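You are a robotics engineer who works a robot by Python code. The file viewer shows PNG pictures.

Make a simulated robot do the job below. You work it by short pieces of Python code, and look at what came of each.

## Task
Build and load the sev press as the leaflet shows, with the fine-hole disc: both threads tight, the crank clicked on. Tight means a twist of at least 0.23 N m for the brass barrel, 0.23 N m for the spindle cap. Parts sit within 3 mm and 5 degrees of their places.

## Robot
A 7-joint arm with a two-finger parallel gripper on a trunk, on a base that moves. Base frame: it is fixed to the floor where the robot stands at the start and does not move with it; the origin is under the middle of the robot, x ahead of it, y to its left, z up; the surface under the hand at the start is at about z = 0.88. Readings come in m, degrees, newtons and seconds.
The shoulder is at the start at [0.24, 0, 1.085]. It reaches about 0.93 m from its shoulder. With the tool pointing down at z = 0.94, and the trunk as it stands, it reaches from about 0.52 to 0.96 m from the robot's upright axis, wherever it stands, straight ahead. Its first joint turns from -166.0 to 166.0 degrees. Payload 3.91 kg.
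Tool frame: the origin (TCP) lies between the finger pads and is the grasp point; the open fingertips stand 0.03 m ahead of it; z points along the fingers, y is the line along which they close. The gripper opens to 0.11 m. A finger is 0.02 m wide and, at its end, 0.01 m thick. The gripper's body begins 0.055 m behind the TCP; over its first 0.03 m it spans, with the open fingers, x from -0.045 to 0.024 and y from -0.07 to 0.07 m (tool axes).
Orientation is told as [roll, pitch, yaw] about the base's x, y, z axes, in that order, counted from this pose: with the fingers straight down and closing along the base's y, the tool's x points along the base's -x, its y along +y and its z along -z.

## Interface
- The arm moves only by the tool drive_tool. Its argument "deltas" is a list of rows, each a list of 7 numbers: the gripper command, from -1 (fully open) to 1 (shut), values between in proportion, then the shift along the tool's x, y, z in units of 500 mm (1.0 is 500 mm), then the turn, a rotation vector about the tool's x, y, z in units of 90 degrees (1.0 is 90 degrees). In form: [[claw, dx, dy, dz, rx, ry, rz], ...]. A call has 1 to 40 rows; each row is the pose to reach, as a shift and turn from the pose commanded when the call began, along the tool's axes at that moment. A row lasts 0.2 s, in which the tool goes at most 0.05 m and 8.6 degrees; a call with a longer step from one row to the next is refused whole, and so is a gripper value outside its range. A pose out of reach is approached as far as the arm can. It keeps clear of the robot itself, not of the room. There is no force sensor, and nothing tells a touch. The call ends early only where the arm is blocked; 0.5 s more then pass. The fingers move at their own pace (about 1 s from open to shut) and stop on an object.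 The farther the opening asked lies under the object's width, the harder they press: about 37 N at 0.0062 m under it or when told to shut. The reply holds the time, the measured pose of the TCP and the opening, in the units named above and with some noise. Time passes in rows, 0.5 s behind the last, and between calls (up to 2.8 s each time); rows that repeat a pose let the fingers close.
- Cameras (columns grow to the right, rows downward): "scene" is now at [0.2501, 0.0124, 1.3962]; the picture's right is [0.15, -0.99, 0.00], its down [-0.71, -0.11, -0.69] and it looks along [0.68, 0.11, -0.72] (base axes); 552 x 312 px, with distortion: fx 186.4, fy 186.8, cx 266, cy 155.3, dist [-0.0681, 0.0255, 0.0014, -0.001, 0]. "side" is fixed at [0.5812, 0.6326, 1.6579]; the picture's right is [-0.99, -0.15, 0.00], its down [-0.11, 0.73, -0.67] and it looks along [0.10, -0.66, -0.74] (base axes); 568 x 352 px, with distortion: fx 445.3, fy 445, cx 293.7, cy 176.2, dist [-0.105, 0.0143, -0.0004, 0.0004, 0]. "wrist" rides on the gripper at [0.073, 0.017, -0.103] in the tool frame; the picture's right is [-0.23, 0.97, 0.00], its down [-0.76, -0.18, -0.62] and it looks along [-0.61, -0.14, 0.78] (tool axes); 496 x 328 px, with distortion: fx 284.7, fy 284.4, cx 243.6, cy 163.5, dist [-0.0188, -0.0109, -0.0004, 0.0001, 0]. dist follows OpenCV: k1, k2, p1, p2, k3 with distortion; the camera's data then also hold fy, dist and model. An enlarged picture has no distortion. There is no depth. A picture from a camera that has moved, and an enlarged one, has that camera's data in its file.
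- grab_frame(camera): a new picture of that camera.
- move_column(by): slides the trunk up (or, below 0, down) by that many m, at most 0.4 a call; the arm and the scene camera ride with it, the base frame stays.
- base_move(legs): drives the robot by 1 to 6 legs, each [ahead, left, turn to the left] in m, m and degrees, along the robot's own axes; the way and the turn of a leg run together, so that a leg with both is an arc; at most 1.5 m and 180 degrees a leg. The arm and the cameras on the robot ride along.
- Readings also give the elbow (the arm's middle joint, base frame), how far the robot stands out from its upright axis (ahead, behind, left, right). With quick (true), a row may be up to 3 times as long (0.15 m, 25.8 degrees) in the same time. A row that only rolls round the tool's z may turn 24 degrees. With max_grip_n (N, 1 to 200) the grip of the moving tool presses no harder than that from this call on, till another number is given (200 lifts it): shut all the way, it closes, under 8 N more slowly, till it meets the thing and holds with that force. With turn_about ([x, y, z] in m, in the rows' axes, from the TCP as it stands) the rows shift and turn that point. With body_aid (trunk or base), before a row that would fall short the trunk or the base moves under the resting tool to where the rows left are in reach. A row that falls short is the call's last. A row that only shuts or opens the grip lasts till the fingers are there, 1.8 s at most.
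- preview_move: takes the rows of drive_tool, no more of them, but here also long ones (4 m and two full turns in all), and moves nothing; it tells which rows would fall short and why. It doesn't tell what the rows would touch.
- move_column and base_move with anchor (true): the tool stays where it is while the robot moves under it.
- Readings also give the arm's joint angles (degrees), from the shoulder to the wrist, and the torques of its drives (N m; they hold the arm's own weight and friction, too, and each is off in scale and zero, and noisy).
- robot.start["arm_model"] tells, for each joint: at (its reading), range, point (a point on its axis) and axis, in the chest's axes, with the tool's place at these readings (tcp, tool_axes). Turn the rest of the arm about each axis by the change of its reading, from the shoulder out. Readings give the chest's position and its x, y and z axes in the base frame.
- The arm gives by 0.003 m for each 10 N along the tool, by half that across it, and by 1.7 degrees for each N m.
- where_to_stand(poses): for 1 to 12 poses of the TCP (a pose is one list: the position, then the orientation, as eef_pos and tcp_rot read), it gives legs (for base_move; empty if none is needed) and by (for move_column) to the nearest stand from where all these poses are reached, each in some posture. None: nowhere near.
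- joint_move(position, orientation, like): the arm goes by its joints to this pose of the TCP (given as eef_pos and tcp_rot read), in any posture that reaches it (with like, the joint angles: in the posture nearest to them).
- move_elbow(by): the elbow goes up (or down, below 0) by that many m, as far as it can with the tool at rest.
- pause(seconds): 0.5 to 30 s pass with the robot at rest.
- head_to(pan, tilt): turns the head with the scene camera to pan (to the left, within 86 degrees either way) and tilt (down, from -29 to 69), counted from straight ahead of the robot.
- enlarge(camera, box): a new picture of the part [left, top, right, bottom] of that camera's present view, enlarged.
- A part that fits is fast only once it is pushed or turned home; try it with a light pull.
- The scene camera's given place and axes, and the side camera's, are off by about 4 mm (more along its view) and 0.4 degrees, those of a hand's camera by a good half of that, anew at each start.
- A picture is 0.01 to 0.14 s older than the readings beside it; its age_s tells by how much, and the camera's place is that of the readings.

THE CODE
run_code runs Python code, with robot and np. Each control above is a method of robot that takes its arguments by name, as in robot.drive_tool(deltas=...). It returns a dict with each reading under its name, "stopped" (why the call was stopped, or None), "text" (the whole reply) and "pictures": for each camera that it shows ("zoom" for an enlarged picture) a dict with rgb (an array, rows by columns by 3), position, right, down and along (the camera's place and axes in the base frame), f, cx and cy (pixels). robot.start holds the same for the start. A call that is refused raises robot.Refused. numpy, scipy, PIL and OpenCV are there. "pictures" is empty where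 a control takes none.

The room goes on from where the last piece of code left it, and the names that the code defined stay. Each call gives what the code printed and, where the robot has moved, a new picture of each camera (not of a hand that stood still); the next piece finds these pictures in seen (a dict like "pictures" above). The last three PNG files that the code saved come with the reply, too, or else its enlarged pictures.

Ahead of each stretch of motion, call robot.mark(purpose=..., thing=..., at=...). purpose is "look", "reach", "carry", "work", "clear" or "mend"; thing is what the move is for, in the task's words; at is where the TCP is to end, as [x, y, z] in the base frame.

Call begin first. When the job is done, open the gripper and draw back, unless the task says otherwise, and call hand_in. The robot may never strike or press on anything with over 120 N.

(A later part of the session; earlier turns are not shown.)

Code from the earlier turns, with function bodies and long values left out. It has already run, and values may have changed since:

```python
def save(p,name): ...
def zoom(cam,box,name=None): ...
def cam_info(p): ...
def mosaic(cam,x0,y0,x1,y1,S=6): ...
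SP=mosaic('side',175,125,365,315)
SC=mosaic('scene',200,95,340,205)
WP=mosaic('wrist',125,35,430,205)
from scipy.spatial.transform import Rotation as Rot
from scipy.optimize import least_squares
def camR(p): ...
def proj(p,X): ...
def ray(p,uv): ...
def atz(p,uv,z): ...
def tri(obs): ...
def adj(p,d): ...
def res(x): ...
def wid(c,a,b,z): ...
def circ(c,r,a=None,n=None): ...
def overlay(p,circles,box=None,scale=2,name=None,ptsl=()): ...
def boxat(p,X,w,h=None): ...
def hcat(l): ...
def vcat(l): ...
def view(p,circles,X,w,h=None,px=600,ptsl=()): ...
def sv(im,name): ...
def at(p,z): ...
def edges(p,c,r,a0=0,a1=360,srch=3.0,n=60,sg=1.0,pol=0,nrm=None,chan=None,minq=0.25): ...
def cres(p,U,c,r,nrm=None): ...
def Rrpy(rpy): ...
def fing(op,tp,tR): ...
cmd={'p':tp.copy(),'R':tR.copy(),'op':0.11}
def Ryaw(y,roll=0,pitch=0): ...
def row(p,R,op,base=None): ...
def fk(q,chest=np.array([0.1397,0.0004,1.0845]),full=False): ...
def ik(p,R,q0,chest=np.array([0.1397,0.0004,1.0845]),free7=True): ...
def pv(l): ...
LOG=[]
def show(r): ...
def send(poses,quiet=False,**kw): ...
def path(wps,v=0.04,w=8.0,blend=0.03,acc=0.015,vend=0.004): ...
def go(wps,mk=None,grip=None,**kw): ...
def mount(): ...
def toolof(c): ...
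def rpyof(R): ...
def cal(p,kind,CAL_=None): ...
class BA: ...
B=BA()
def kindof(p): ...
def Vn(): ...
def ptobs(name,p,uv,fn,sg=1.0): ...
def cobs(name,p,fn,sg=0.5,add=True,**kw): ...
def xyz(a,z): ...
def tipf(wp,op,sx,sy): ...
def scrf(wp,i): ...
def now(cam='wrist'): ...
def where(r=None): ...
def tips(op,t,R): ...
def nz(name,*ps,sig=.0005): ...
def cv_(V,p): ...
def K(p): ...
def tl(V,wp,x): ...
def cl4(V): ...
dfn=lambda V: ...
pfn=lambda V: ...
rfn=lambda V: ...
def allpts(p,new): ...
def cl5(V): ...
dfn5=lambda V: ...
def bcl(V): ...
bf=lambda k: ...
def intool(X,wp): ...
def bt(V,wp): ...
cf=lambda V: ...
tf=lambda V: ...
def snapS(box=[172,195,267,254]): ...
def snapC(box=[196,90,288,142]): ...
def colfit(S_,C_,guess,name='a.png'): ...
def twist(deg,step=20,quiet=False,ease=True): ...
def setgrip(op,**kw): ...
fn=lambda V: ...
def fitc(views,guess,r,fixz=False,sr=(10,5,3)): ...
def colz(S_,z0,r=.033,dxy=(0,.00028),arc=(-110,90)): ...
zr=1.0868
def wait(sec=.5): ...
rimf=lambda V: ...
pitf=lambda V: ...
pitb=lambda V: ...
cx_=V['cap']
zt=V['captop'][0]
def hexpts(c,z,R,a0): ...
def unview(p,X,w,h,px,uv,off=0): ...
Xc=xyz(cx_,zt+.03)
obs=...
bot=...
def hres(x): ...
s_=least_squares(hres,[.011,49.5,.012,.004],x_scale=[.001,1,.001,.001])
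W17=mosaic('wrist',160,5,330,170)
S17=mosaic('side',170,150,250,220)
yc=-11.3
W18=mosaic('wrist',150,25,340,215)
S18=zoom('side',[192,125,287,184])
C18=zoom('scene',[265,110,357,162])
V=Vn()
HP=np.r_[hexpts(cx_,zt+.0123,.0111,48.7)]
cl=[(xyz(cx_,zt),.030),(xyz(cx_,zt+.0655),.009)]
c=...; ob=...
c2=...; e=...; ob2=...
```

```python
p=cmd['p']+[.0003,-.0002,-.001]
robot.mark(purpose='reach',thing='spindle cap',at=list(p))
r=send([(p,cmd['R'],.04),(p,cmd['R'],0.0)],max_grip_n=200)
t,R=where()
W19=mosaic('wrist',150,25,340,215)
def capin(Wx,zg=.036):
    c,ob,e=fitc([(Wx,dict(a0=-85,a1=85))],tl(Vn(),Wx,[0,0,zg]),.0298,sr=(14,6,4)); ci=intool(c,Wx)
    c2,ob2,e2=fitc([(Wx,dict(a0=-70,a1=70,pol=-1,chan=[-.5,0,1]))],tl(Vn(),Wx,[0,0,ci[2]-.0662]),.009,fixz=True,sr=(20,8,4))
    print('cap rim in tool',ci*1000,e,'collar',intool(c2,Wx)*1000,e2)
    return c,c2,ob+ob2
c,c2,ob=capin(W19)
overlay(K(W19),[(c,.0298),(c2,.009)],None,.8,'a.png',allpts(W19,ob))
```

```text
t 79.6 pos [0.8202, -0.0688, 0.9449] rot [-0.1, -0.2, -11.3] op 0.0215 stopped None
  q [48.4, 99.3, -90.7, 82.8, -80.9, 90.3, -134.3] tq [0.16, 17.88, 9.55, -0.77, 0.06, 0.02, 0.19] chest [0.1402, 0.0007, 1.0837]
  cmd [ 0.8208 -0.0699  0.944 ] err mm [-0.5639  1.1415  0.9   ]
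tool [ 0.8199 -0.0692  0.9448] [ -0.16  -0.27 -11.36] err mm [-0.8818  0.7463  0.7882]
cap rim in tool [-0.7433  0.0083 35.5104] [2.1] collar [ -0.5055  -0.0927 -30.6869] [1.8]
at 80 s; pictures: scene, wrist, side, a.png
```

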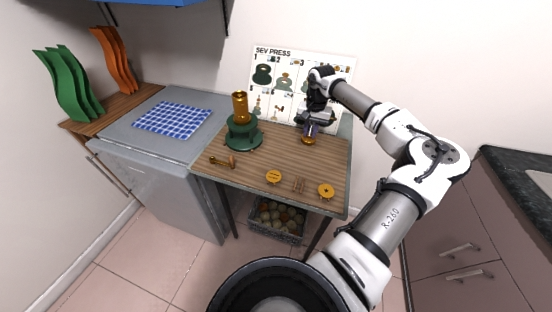

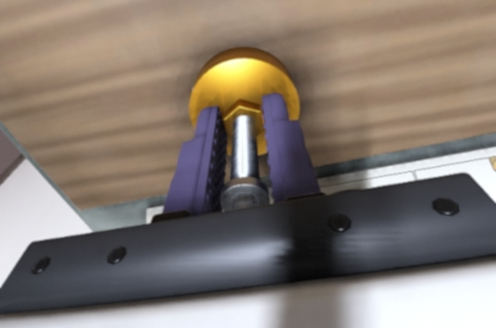

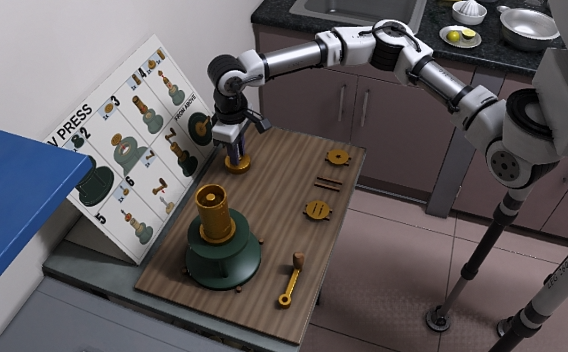

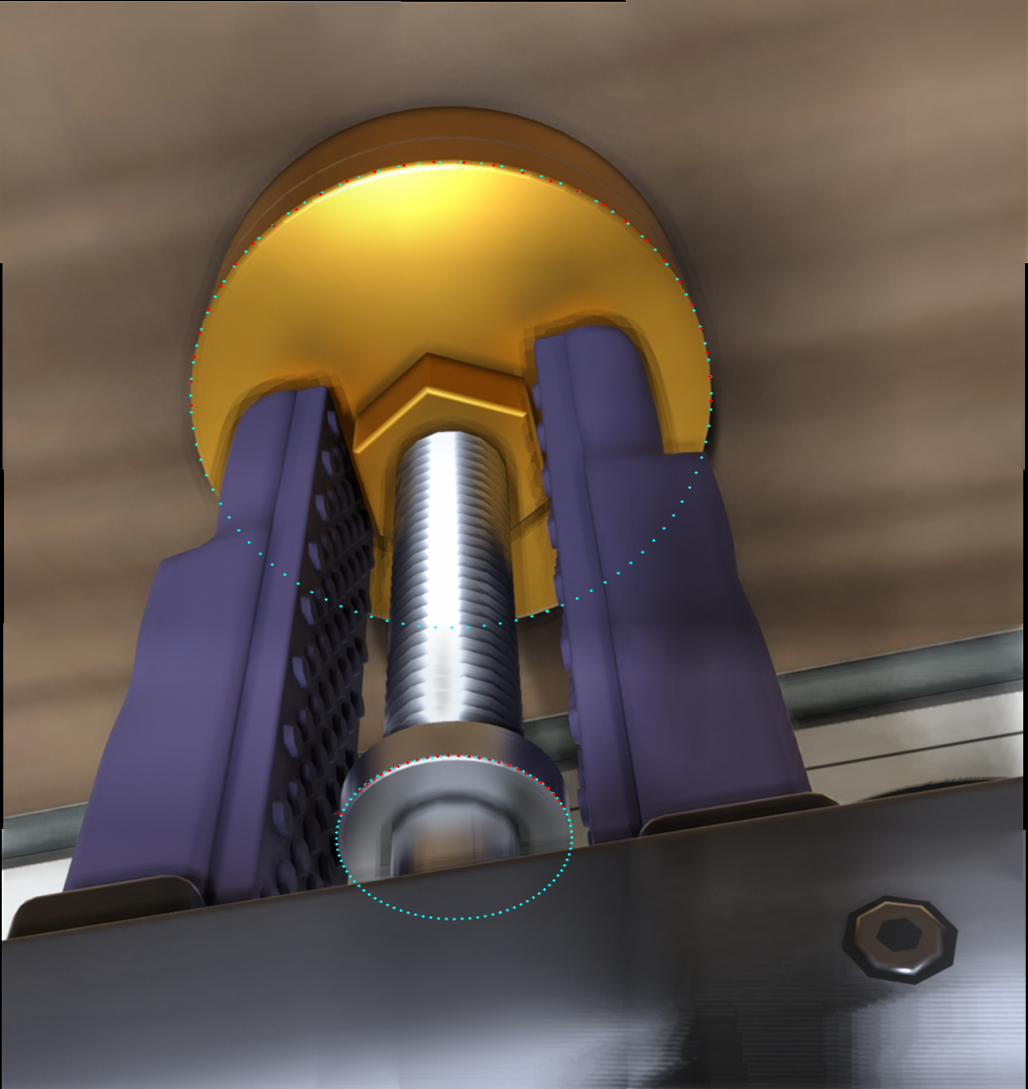

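```python
r=go([([p[0],p[1],1.04],[0,0,yc+3],0),([.805,.06,1.16],[0,0,20],0),([.7906,.1840,1.16],[0,0,38],0),([.7906,.1840,1.146],[0,0,38],0)],('carry','spindle cap'),blend=.04,v=.036,acc=.01,vend=.0015)
t,R=where()
W20=mosaic('wrist',150,3,340,215); S20=mosaic('side',170,150,250,220); C20=mosaic('scene',215,60,275,110); V=Vn()
c,c2,ob=capin(W20)
cl=[(c,.0298),(c-[0,0,.017],.0298),(xyz(V['stand'],zr),.026),cf(V) if 0 else (xyz(V['stand'],.9938),.033)]
sv(hcat([view(K(p_),cl,xyz(B.v['stand'],1.095),.042,.05,px=660) for p_ in(W20,S20,C20)]),'a.png')
```

```text
t 83.3 pos [0.7896, 0.1844, 1.1464] rot [0.2, -0.1, 38.2] op 0.021 stopped None
  q [18.4, 113.4, -80.1, 67.3, -71.3, 107.3, -164.4] tq [-0.17, 18.28, 8.73, -2.67, 0.1, 0.05, 0.17] chest [0.1406, 0.0001, 1.0847]
  cmd [0.7906 0.184  1.146 ] err mm [-1.   0.4  0.4]
tool [0.7889 0.1836 1.1461] [-0.05 -0.02 38.18] err mm [-1.6825 -0.4219  0.1359]
cap rim in tool [-0.8635 -0.1269 35.8437] [2.0] collar [ -0.8118  -0.1091 -30.3559] [2.6]
at 83 s; pictures: scene, wrist, side, a.png
```

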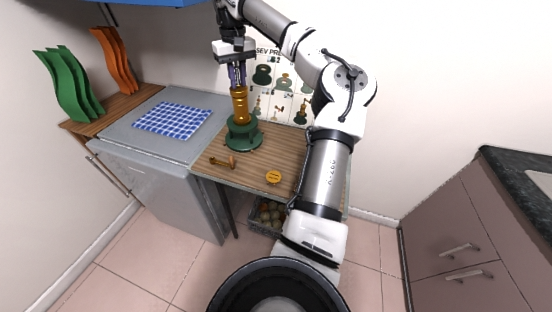

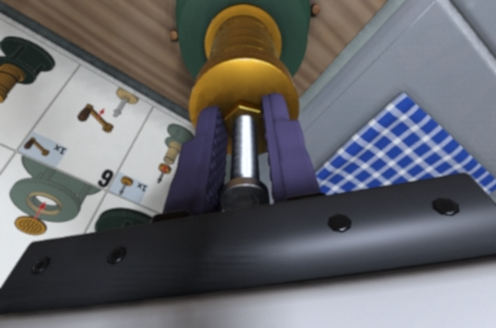

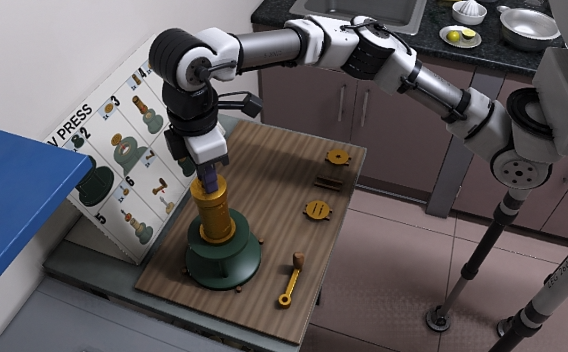

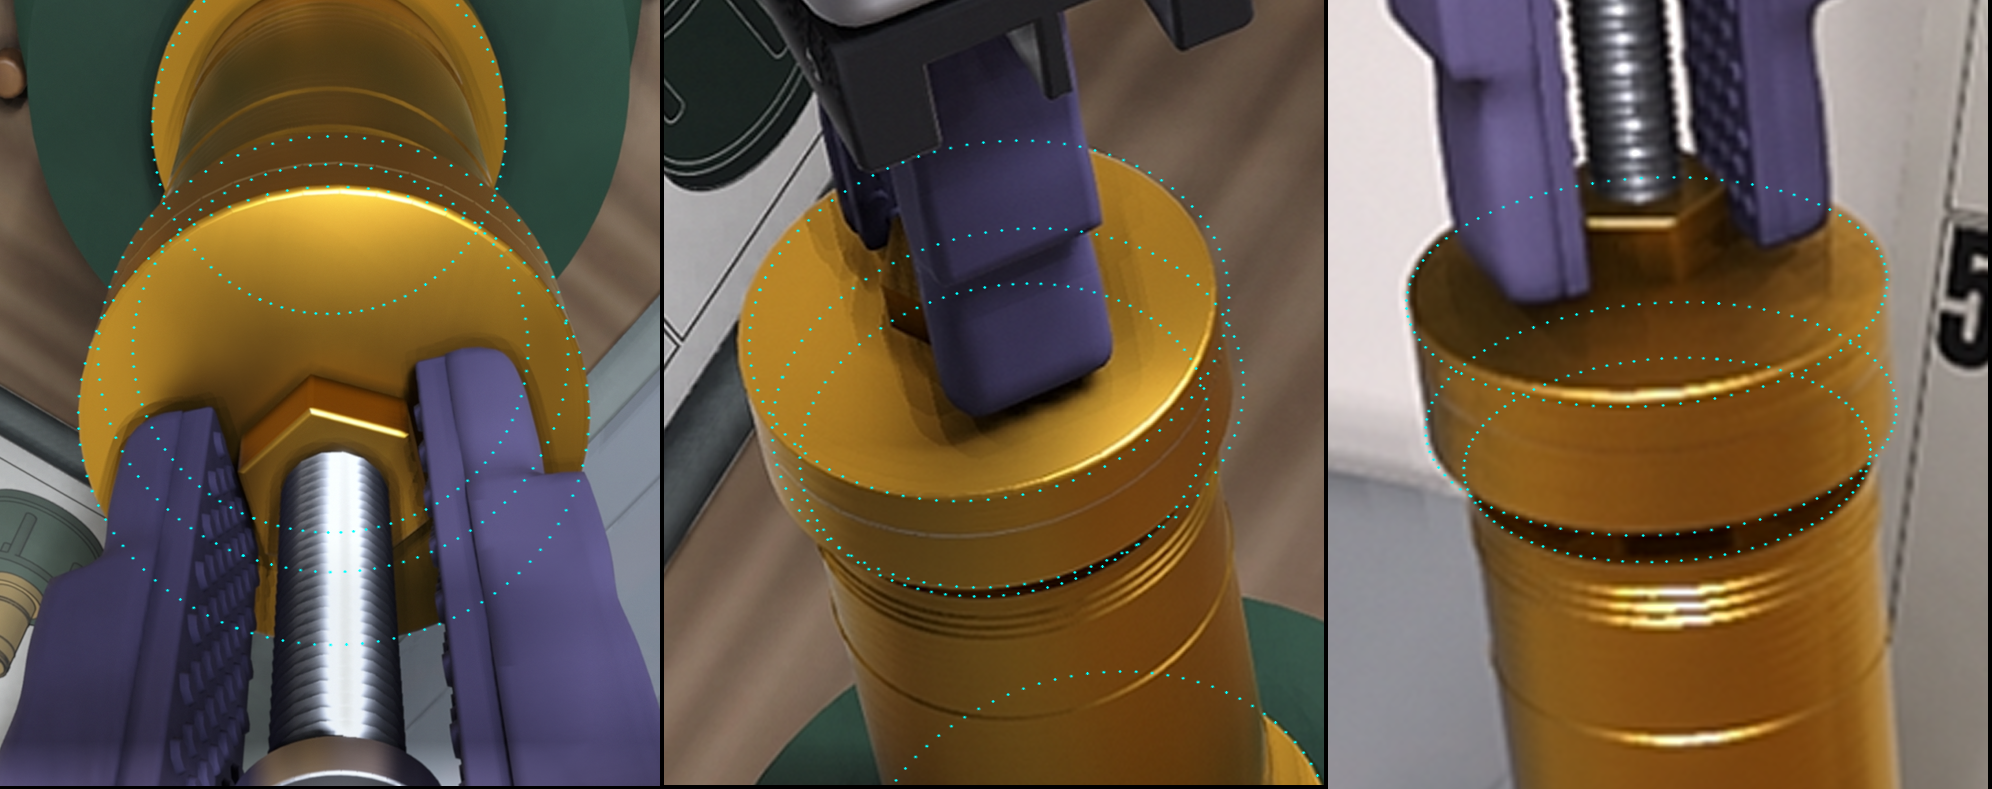

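```python
def capfix(S_,C_,g):
    c,ob,e=fitc([(S_,dict(a0=-125,a1=145,sg=.6,n=50)),(C_,dict(a0=-50,a1=50,sg=.7,pol=-1,chan=[1,1,1]),-.0003,.0298)],g,.0298,sr=(12,7))
    print('cap rim centre',c,'vs stand mm',(c[:2]-B.v['stand'])*1000,'over barrel rim mm %.2f'%((c[2]-zr)*1000),e); return c,ob
cc,ob=capfix(S20,C20,c+[.001,0,0])
# the barrel's rim in the same two cameras (from the pictures with the rim free)
cr,ob2,e=fitc([(S17,dict(a0=100,a1=165,sg=.6)),(S17,dict(a0=-110,a1=-75,sg=.6,n=10)),(S17,dict(a0=-40,a1=50,sg=.6,pol=-1,chan=[1,1,0]))],xyz(B.v['stand'],zr),.026,fixz=True,sr=(10,7)); print(cr,e)
cl=[(cc,.0298),(cc-[0,0,.017],.0298)]
sv(hcat([view(K(p_),cl,xyz(B.v['stand'],1.095),.042,.05,px=660,ptsl=allpts(p_,ob)) for p_ in(S20,C20)]+[view(K(S17),[(cr,.026)],xyz(B.v['stand'],1.095),.042,.05,px=660,ptsl=allpts(S17,ob2))]),'a.png')
```

```text
cap rim centre [0.7913 0.1838 1.1105] vs stand mm [ 0.1849 -0.3432] over barrel rim mm 23.70 [1.8, 1.1]
[0.7909 0.1846 1.0868] [2.2, 0.7, 1.1]
at 83 s; pictures: a.png
```

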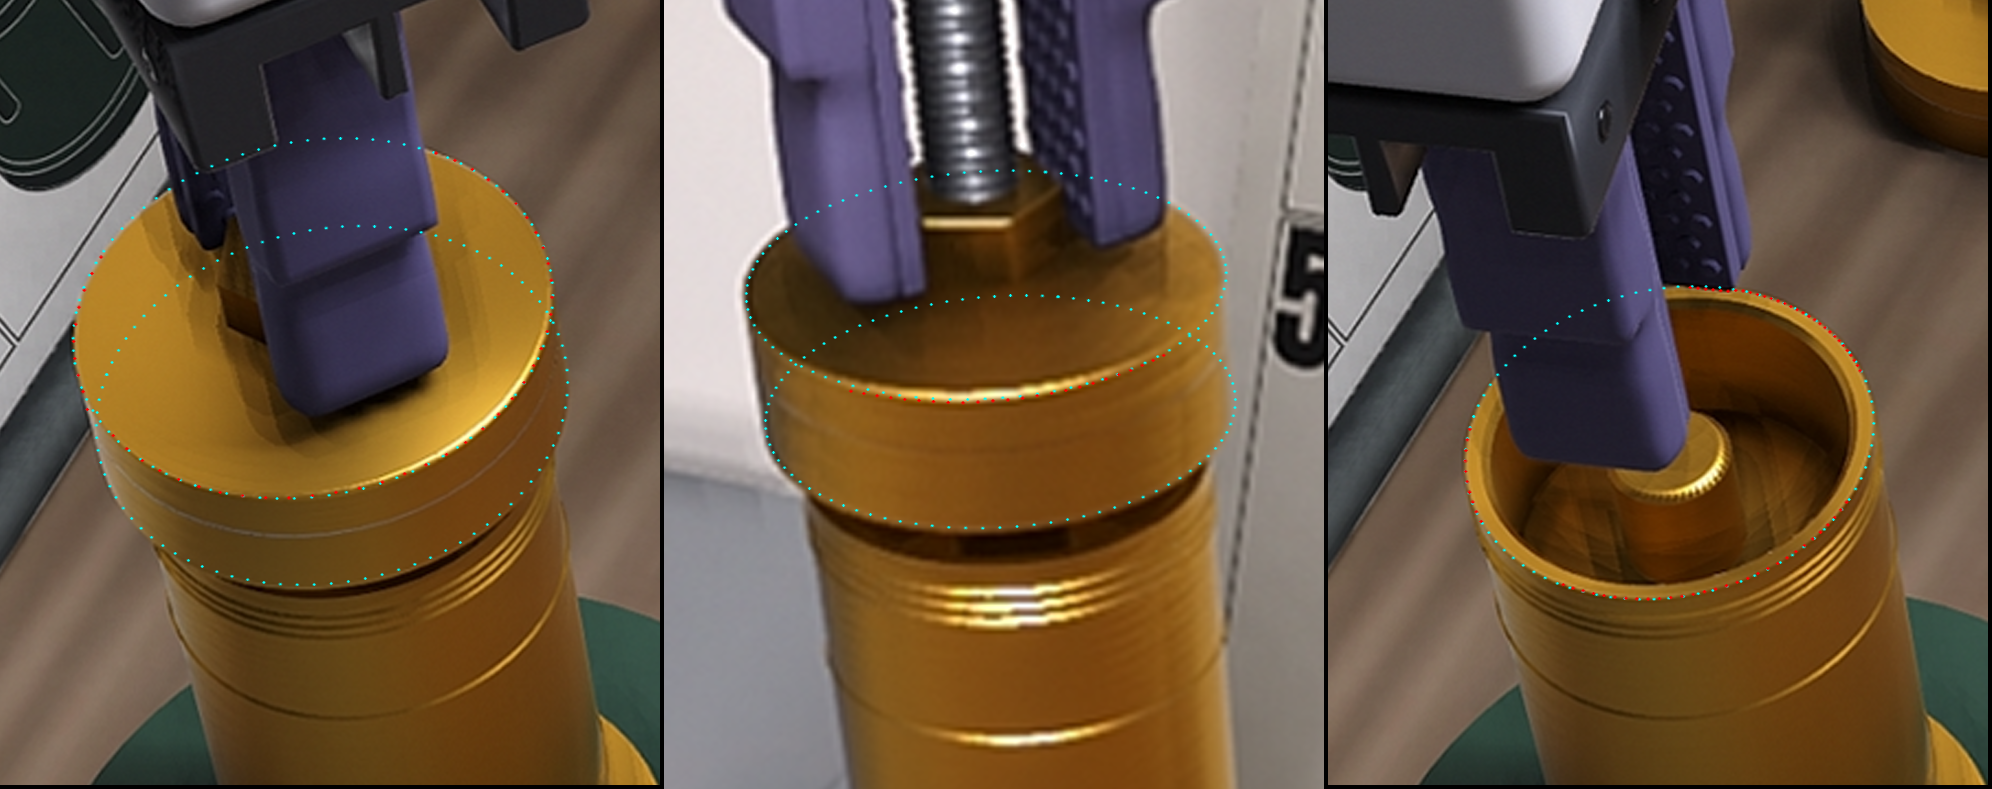

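```python
r=go([([.7904,.1843,1.143],[0,0,38],0),([.7904,.1843,1.1315],[0,0,38],0)],('carry','spindle cap'),blend=.001,v=.003,acc=.003,vend=.001)
t,R=where()
W21=mosaic('wrist',150,3,340,215); S21=mosaic('side',170,150,250,220); C21=mosaic('scene',215,60,275,110); V=Vn()
c,c2,ob=capin(W21)
cc,ob=capfix(S21,C21,[.7911,.1842,max(r['eef_pos'][2],1.1315)-.0358])
cl=[(cc,.0298),(cc-[0,0,.017],.0298)]
sv(hcat([view(K(p_),cl,xyz(B.v['stand'],1.09),.042,.05,px=660,ptsl=allpts(p_,ob)) for p_ in(W21,S21,C21)]),'a.png')
```

```text
t 84.8 pos [0.7896, 0.1846, 1.1351] rot [0.2, -0.2, 38.2] op 0.021 stopped None
  q [19.2, 112.3, -80.3, 69.1, -71.8, 106.1, -163.7] tq [-0.16, 16.5, 7.11, -1.35, 0.43, 0.63, 0.21] chest [0.1405, 0.0001, 1.0849]
  cmd [0.7904 0.1843 1.1315] err mm [-0.8  0.3  3.6]
tool [0.7905 0.1835 1.133 ] [-0.06 -0.21 38.05] err mm [ 0.076  -0.7739  1.4829]
cap rim in tool [-0.7679 -0.1092 35.8583] [2.4] collar [ -0.5929   0.0666 -30.3396] [2.6]
cap rim centre [0.7913 0.1837 1.0978] vs stand mm [ 0.0916 -0.4571] over barrel rim mm 10.99 [1.3, 0.8]
at 85 s; pictures: scene, wrist, side, a.png
```

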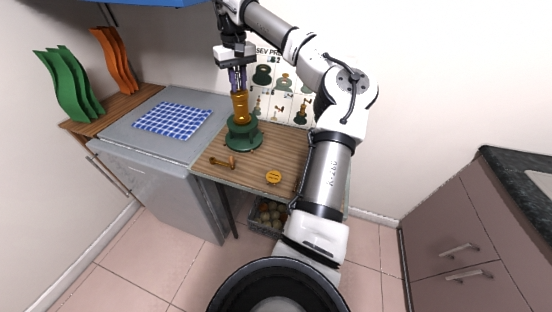

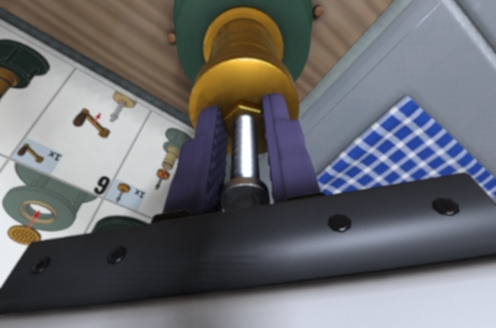

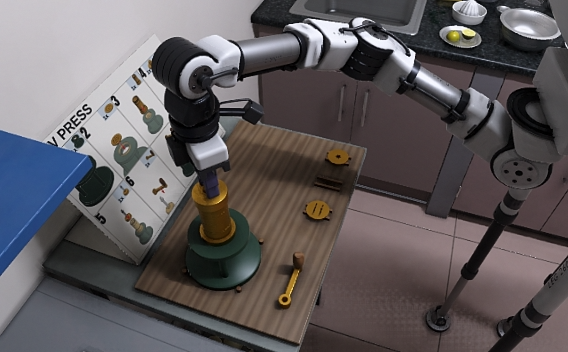

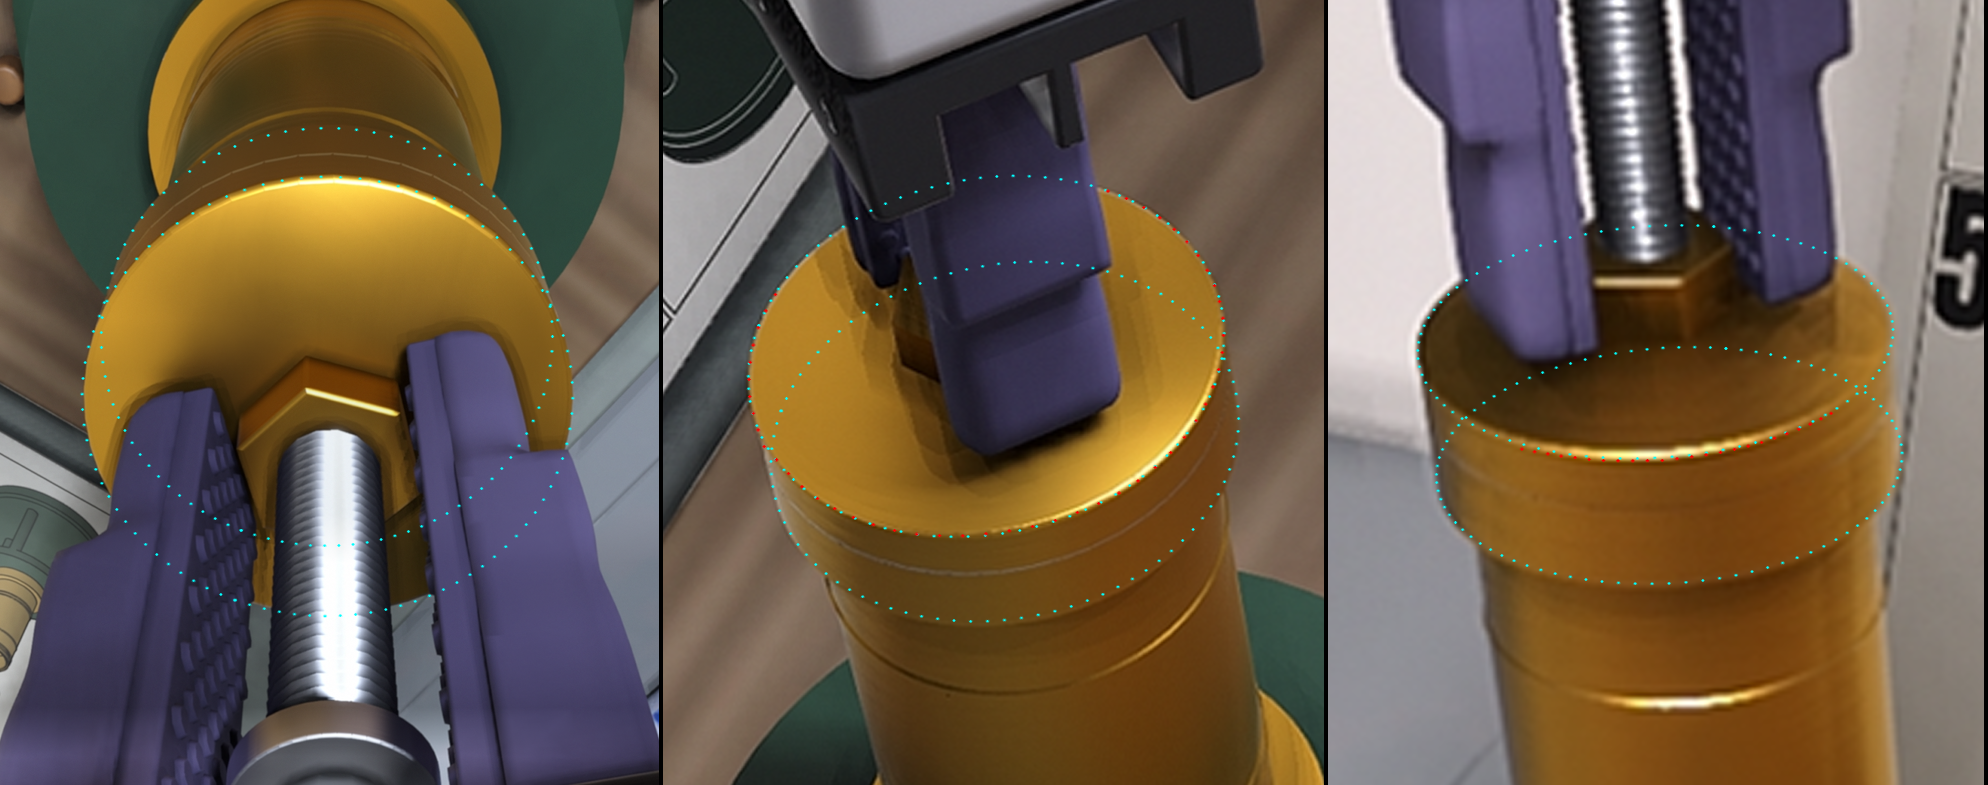

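```python
def twist_about(deg,pt,step=20):
    n=int(np.ceil(abs(deg)/step))+(1 if abs(deg)>40 else 0); w=np.ones(n)
    if n>3: w[0]=w[-1]=.5
    a=np.cumsum(w)/w.sum()*deg; cl=float(np.clip(1-2*cmd['op']/.11,-1,1)); pt=np.array(pt,float)
    r=robot.drive_tool(deltas=[[cl,0,0,0,0,0,float(x/90)] for x in a],turn_about=[float(v) for v in pt])
    c0=cmd['p']+cmd['R']@pt; cmd['R']=cmd['R']@Rot.from_rotvec([0,0,np.radians(deg)]).as_matrix(); cmd['p']=c0-cmd['R']@pt
    r['cmd']=dict(cmd); LOG.append(r); lag=(r['tcp_rot'][2]-rpyof(cmd['R'])[2]+180)%360-180
    if r['stopped'] or 'short' in r['text']: print(r['text'])
    print('t',r['clock'],'pos',r['eef_pos'],'rot',r['tcp_rot'],'lag %.1f'%lag,'q7',r['joint angles'][6],'tq',r['joint torques'],'op',r['opening'])
    return r,lag
robot.mark(purpose='work',thing='spindle cap',at=list(cmd['p']))
try:
    r,lag=twist_about(328,[-.0007,0,0])
except robot.Refused as ex:
    print('refused',ex)
    r,lag=twist_about(316,[-.0007,0,0],step=8.2)
totc=328
S22=mosaic('side',170,150,250,220); C22=mosaic('scene',215,60,275,110);W22=mosaic('wrist',150,3,340,215)
c,c2,ob=capin(W22)
cc,ob=capfix(S22,C22,[.7912,.1838,1.096])
cl=[(cc,.0298),(cc-[0,0,.017],.0298)]
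sv(hcat([view(K(p_),cl,xyz(B.v['stand'],1.09),.042,.05,px=660,ptsl=allpts(p_,ob)) for p_ in(W22,S22,C22)]),'a.png')
```

```text
t 88.7 pos [0.7908, 0.1845, 1.1325] rot [0.0, -0.1, 70.1] lag 0.1 q7 161.5 tq [0.13, 17.58, 7.6, -4.9, -0.09, -0.09, 0.18] op 0.021
cap rim in tool [-0.8835 -0.1577 36.2233] [1.5] collar [ -0.565   -0.7569 -29.9754] [5.1]
cap rim centre [0.7912 0.1838 1.0962] vs stand mm [ 0.0322 -0.3801] over barrel rim mm 9.36 [1.7, 1.3]
at 89 s; pictures: scene, wrist, side, a.png
```

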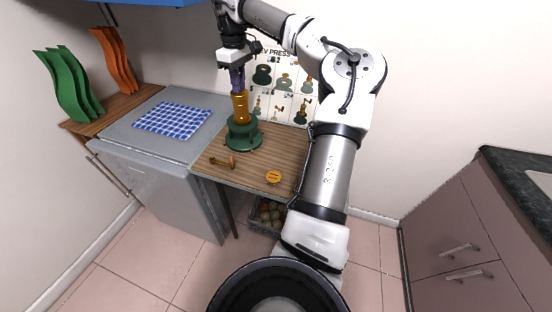

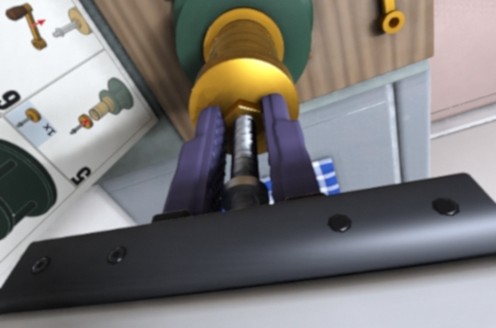

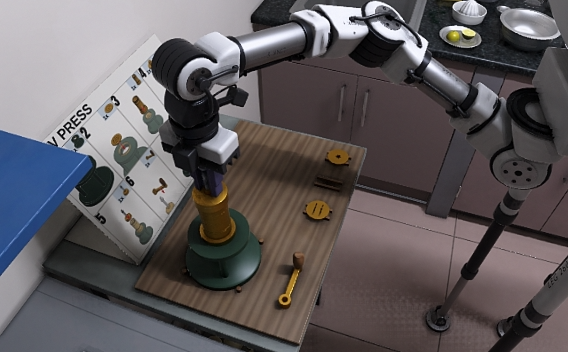

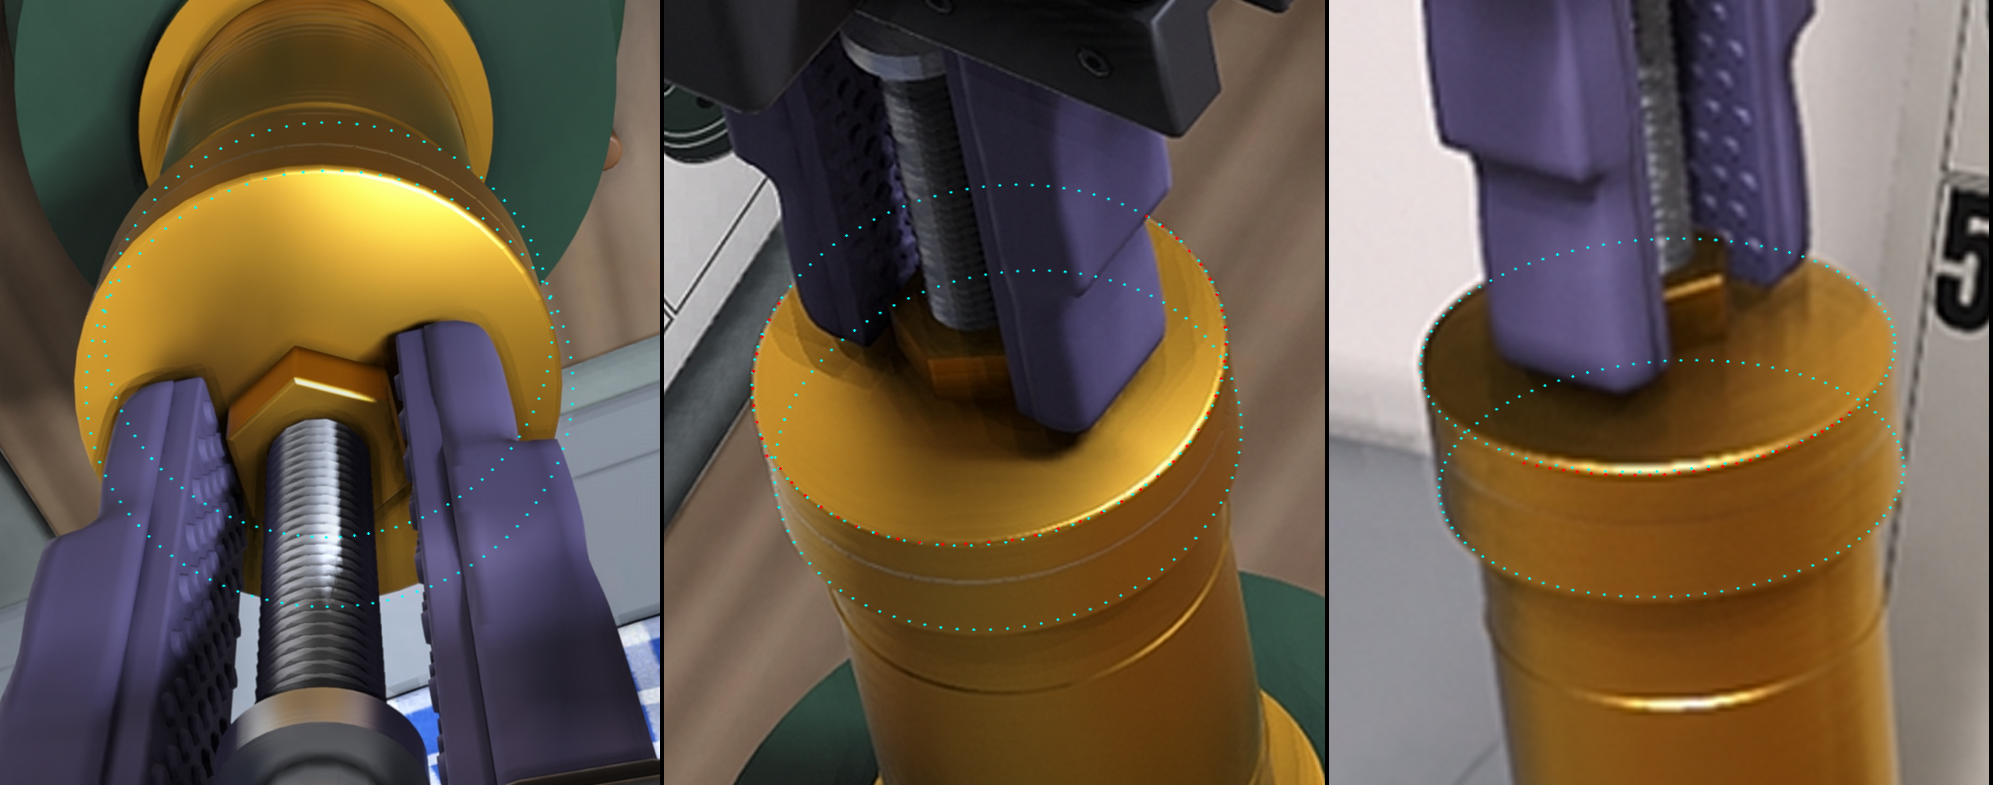

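```python
robot.mark(purpose='work',thing='spindle cap',at=[.7911,.1844,1.1317])
pc=np.array([.7911,.1844,1.1317])
send([(pc,cmd['R'],.032)],quiet=True)
r,lag=twist(-300,step=23.5)
W23=mosaic('wrist',150,3,340,215); c,c2,ob=capin(W23)
setgrip(0)
send([(pc-[0,0,.0025],cmd['R'],0)],quiet=True)
r,lag=twist(200); totc+=200
if abs(r['joint torques'][6])<.36 and lag<.7:
    r,lag=twist(100); totc+=100
S22=mosaic('side',170,150,250,220); C22=mosaic('scene',215,60,275,110);W22=mosaic('wrist',150,3,340,215)
c,c2,ob=capin(W22)
cc,ob=capfix(S22,C22,[.7912,.1838,1.0946])
cl=[(cc,.0298),(cc-[0,0,.017],.0298)]
sv(hcat([view(K(p_),cl,xyz(B.v['stand'],1.09),.042,.05,px=660,ptsl=allpts(p_,ob)) for p_ in(W22,S22,C22)]),'a.png')
```

```text
t 92.6 pos [0.7915, 0.186, 1.1337] rot [0.0, 0.1, 10.0] lag -0.0 q7 -134.6 tq [-0.34, 17.74, 8.13, -1.29, -0.01, 0.14, 0.11] op 0.0321
cap rim in tool [ 0.8046 -0.2396 36.0419] [1.7] collar [  1.5247   0.0753 -30.1515] [1.0]
grip 0.0214 [0.7916, 0.1857, 1.1337] [-0.53, 18.27, 7.94, -1.4, 0.21, 0.1, 0.14]
t 96.3 pos [0.7894, 0.1848, 1.1322] rot [0.0, 0.0, 170.2] lag 0.2 q7 62.1 tq [-0.12, 15.84, 6.66, -3.54, -0.05, -0.43, 0.26] op 0.0215
t 98.0 pos [0.7911, 0.1857, 1.1323] rot [-0.1, -0.2, 69.9] lag -0.1 q7 161.2 tq [0.68, 16.11, 6.05, -4.73, -0.11, 0.7, 0.19] op 0.0215
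cap rim in tool [ 0.6919 -0.1814 36.8314] [1.5] collar [  0.6609  -0.4777 -29.3701] [4.2]
cap rim centre [0.7912 0.1837 1.0944] vs stand mm [-0.0054 -0.4751] over barrel rim mm 7.65 [1.9, 1.2]
at 98 s; pictures: scene, wrist, side, a.png
```

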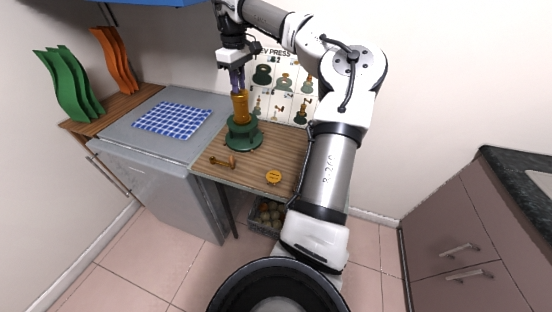

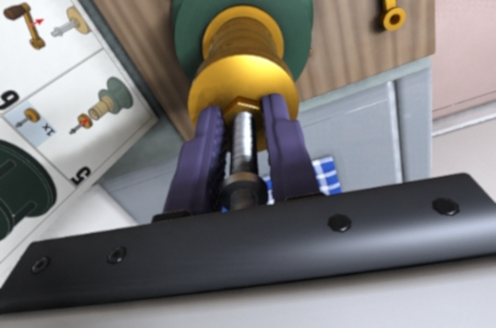

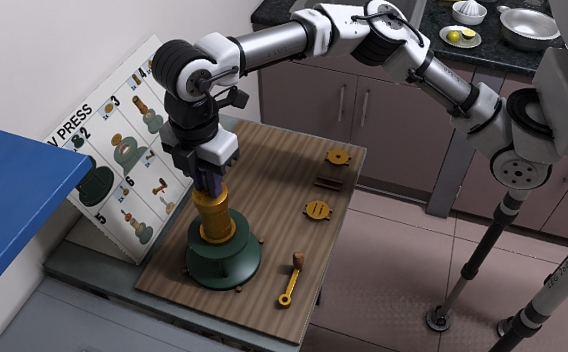

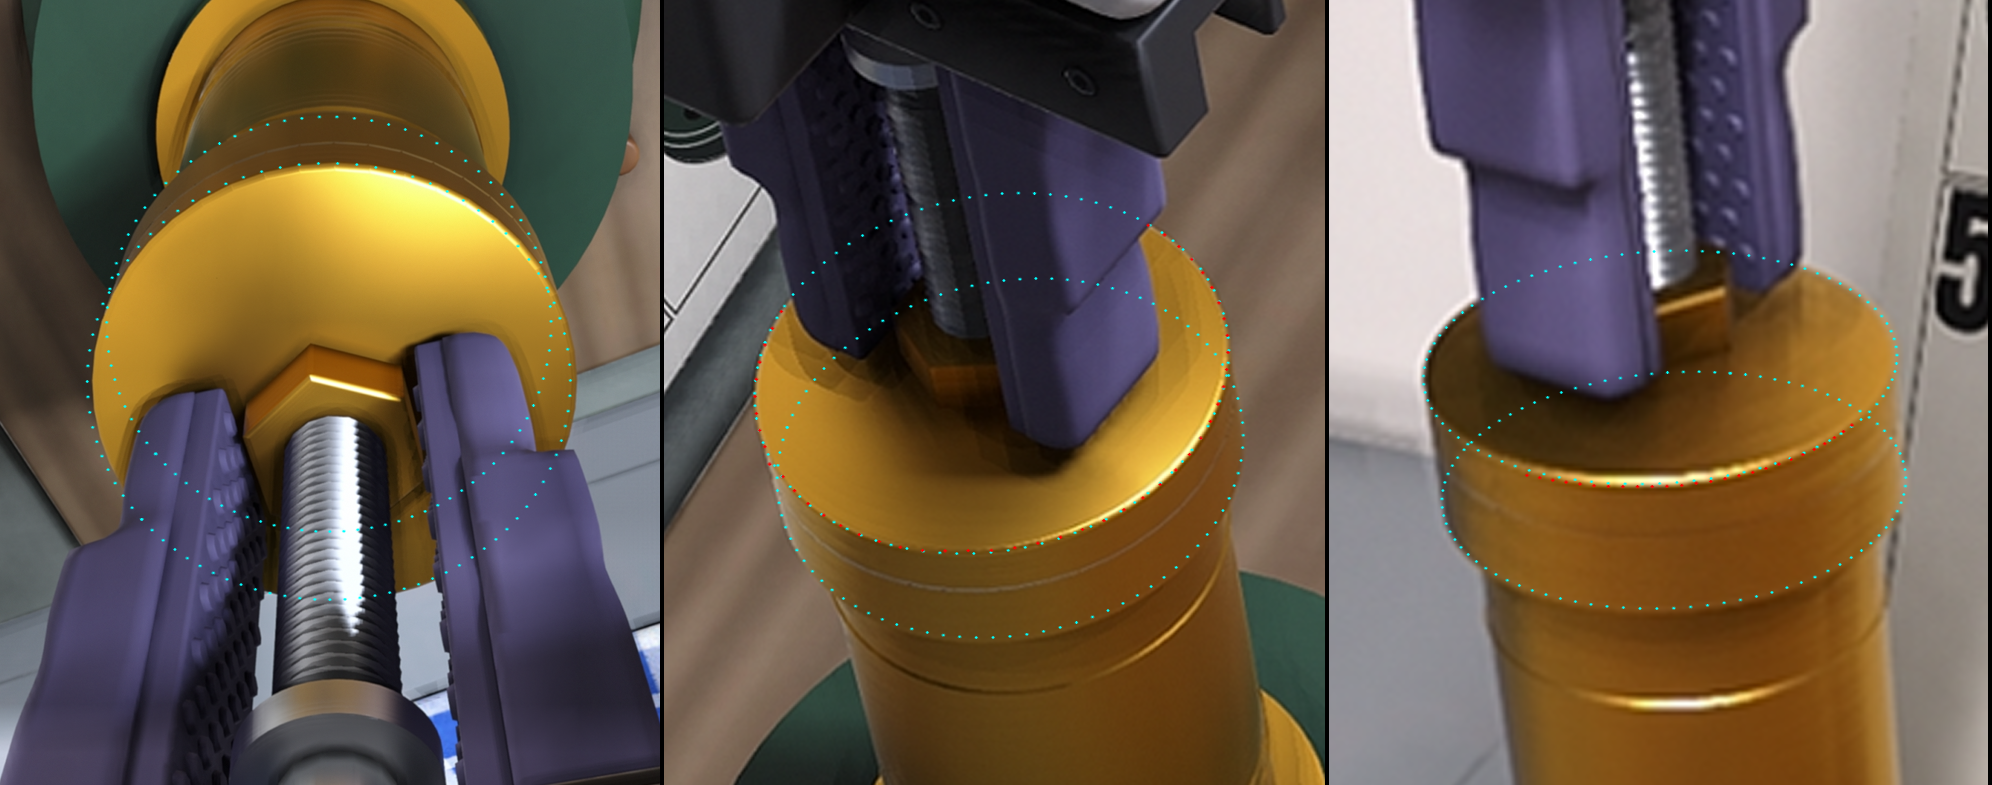

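```python
pc=np.array([.7909,.1843,1.1295])
robot.mark(purpose='work',thing='spindle cap',at=list(pc))
send([(pc,cmd['R'],.032)],quiet=True)
r,lag=twist(-240,step=23.5)
W23=mosaic('wrist',150,3,340,215); c,c2,ob=capin(W23)
setgrip(0)
send([(pc-[0,0,.002],cmd['R'],0)],quiet=True)
for d in (60,20,20,20,20,20):
    r,lag=twist(d); totc+=d
    if abs(r['joint torques'][6])>0.42 or lag>0.7 or r['stopped']: break
print(totc)
S22=mosaic('side',170,150,250,220); C22=mosaic('scene',215,60,275,110);W22=mosaic('wrist',150,3,340,215)
c,c2,ob=capin(W22)
cc,ob=capfix(S22,C22,[.7912,.1838,1.0940])
cl=[(cc,.0298),(cc-[0,0,.017],.0298)]
sv(hcat([view(K(p_),cl,xyz(B.v['stand'],1.09),.042,.05,px=660,ptsl=allpts(p_,ob)) for p_ in(W22,S22,C22)]),'a.png')
```

```text
t 101.6 pos [0.79, 0.1841, 1.1317] rot [0.2, 0.2, -49.9] lag 0.1 q7 -74.7 tq [-0.37, 17.99, 7.38, -1.53, 0.13, 0.05, 0.2] op 0.0321
cap rim in tool [-0.5143  0.6213 37.4105] [2.7] collar [ -0.7165   0.4224 -28.7915] [0.9]
grip 0.0212 [0.7905, 0.1843, 1.1317] [0.49, 17.95, 7.94, -0.87, 0.19, 0.4, 0.18]
t 103.9 pos [0.7902, 0.1843, 1.1313] rot [0.0, 0.3, -109.9] lag 0.1 q7 -15.3 tq [-0.02, 14.52, 5.31, -1.33, -0.01, -0.49, 0.2] op 0.0212
t 104.5 pos [0.7916, 0.1844, 1.1308] rot [-0.2, 0.2, -129.7] lag 0.3 q7 4.0 tq [0.46, 15.07, 5.81, -1.77, 0.03, -0.04, 0.41] op 0.0213
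t 105.1 pos [0.7921, 0.1847, 1.1305] rot [-0.1, 0.2, -149.5] lag 0.5 q7 23.5 tq [0.19, 16.09, 6.54, -1.35, 0.25, 0.22, 0.55] op 0.0213
728
cap rim in tool [-2.064  -0.1282 39.4631] [4.6] collar [ -0.4056  -0.0772 -26.7393] [0.8]
cap rim centre [0.7911 0.1836 1.0939] vs stand mm [-0.0738 -0.5827] over barrel rim mm 7.10 [1.5, 0.7]
at 105 s; pictures: scene, wrist, side, a.png
```

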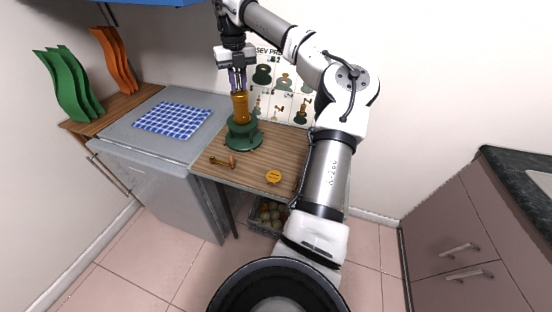

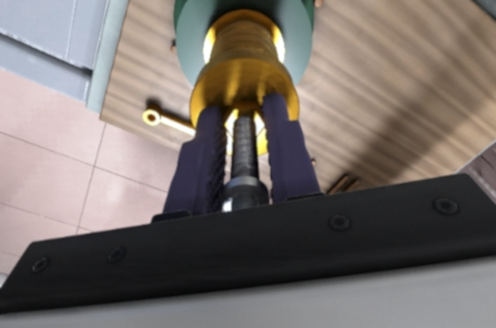

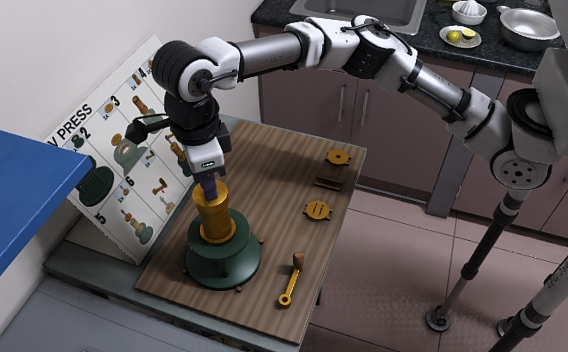

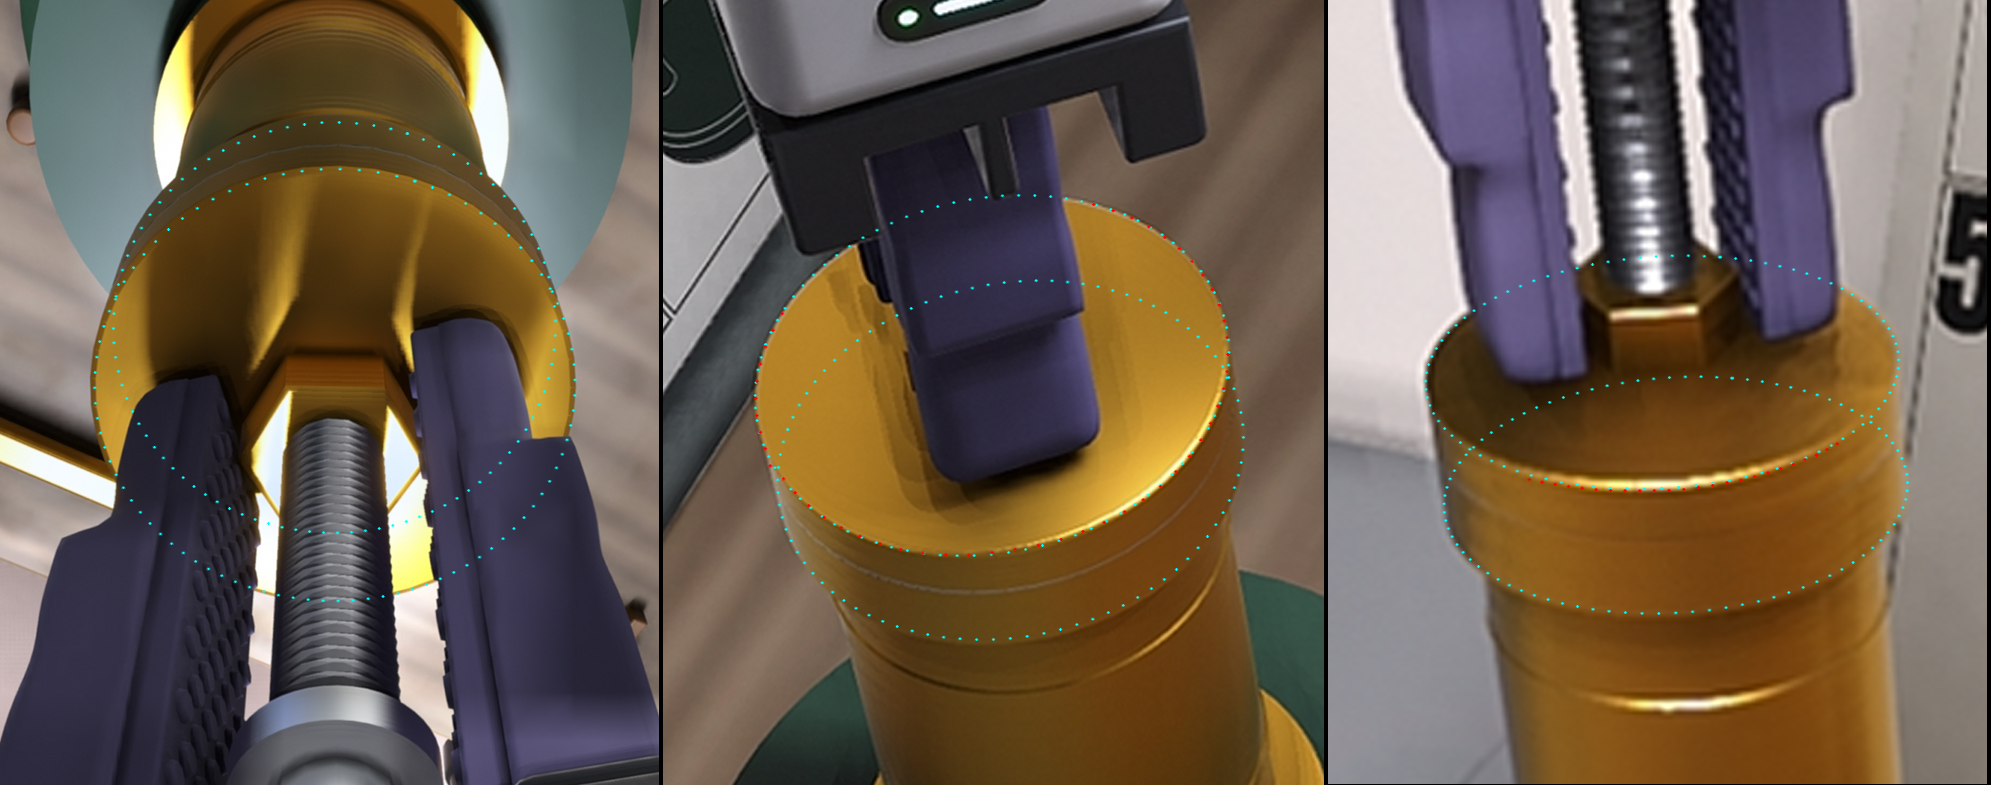

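```python
z=[l['joint torques'][6] for l in LOG if 'joint torques' in l]
free=[l['joint torques'][6] for l in LOG[:10]]+[l['joint torques'][6] for l in LOG if l['opening']>.03 and l['opening']<.05]
print('idle',np.mean(free),np.std(free),len(free))
print('cam yaw',rpyof(toolof(W22)[1]),'cmd',rpyof(cmd['R']))
for i in range(3):
    r=robot.pause(seconds=.5); print(r['joint torques'],r['tcp_rot'],r['joint angles'][6])
```

```text
idle 0.12833333333333333 0.041599946581162284 24
cam yaw [  -0.1345    0.3649 -149.6876] cmd [   0.    0. -150.]
[-0.25, 15.37, 6.56, -1.2, 0.31, 0.1, 0.43] [0.0, 0.3, -149.8] 23.7
[-0.26, 15.73, 6.15, -2.07, 0.27, 0.21, 0.35] [-0.1, 0.2, -149.8] 23.7
[0.15, 15.51, 6.14, -1.66, 0.26, 0.01, 0.35] [-0.1, 0.2, -149.8] 23.8
at 107 s; pictures: scene, wrist, side
```

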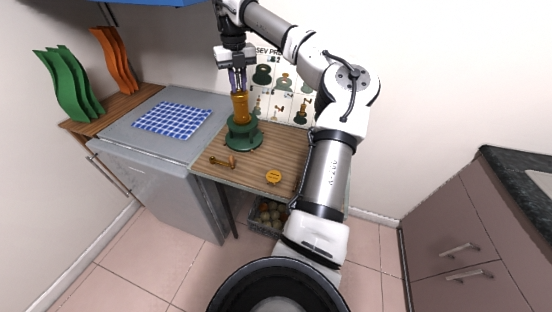

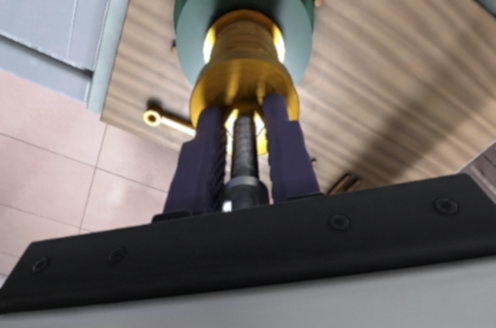

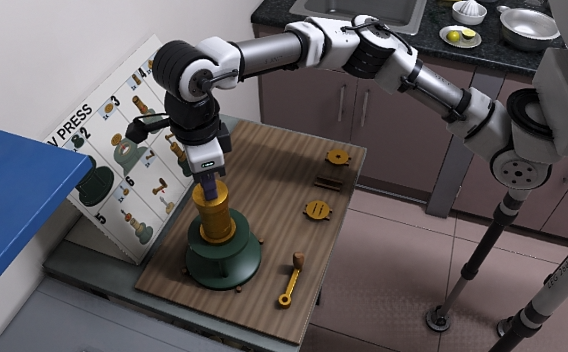

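```python
pc=np.array([.7909,.1843,1.1295])
robot.mark(purpose='reach',thing='spindle cap',at=[.7909,.1843,1.1208])
send([(pc,cmd['R'],.072)],quiet=True)
r=robot.pause(seconds=.5) if LOG[-1]['opening']<.066 else None
print(LOG[-1]['opening'])
r=go([([.7909,.1843,1.1208],[0,0,-135],.072)],v=.004,acc=.003,vend=.001)
t,R=where()
S24=mosaic('side',170,140,250,220); C24=mosaic('scene',215,60,275,110);W24=mosaic('wrist',150,30,340,215)
c,c2,ob=capin(W24,.028)
cl=[(cc,.0298)]
tp_=tips(.072,t,R)
sv(hcat([view(K(p_),cl,xyz(B.v['stand'],1.10),.055,.055,px=660,ptsl=proj(K(p_),tp_)) for p_ in(W24,S24,C24)]),'a.png')
```

```text
0.0726
t 108.8 pos [0.7908, 0.1843, 1.122] rot [0.1, 0.1, -135.0] op 0.0726 stopped None
  q [19.5, 112.3, -81.9, 70.0, -71.2, 104.6, 9.6] tq [0.4, 16.81, 7.44, -2.17, -0.02, 0.04, 0.12] chest [0.14, -0.0003, 1.084]
  cmd [0.7909 0.1843 1.1208] err mm [-0.1  0.   1.2]
tool [0.7923 0.185  1.1215] [  -0.13    0.06 -135.03] err mm [1.3903 0.6778 0.658 ]
cap rim in tool [-2.0868 -0.4088 32.0738] [4.7] collar [ -0.7818  -0.2529 -34.1265] [2.5]
at 109 s; pictures: scene, wrist, side, a.png
```

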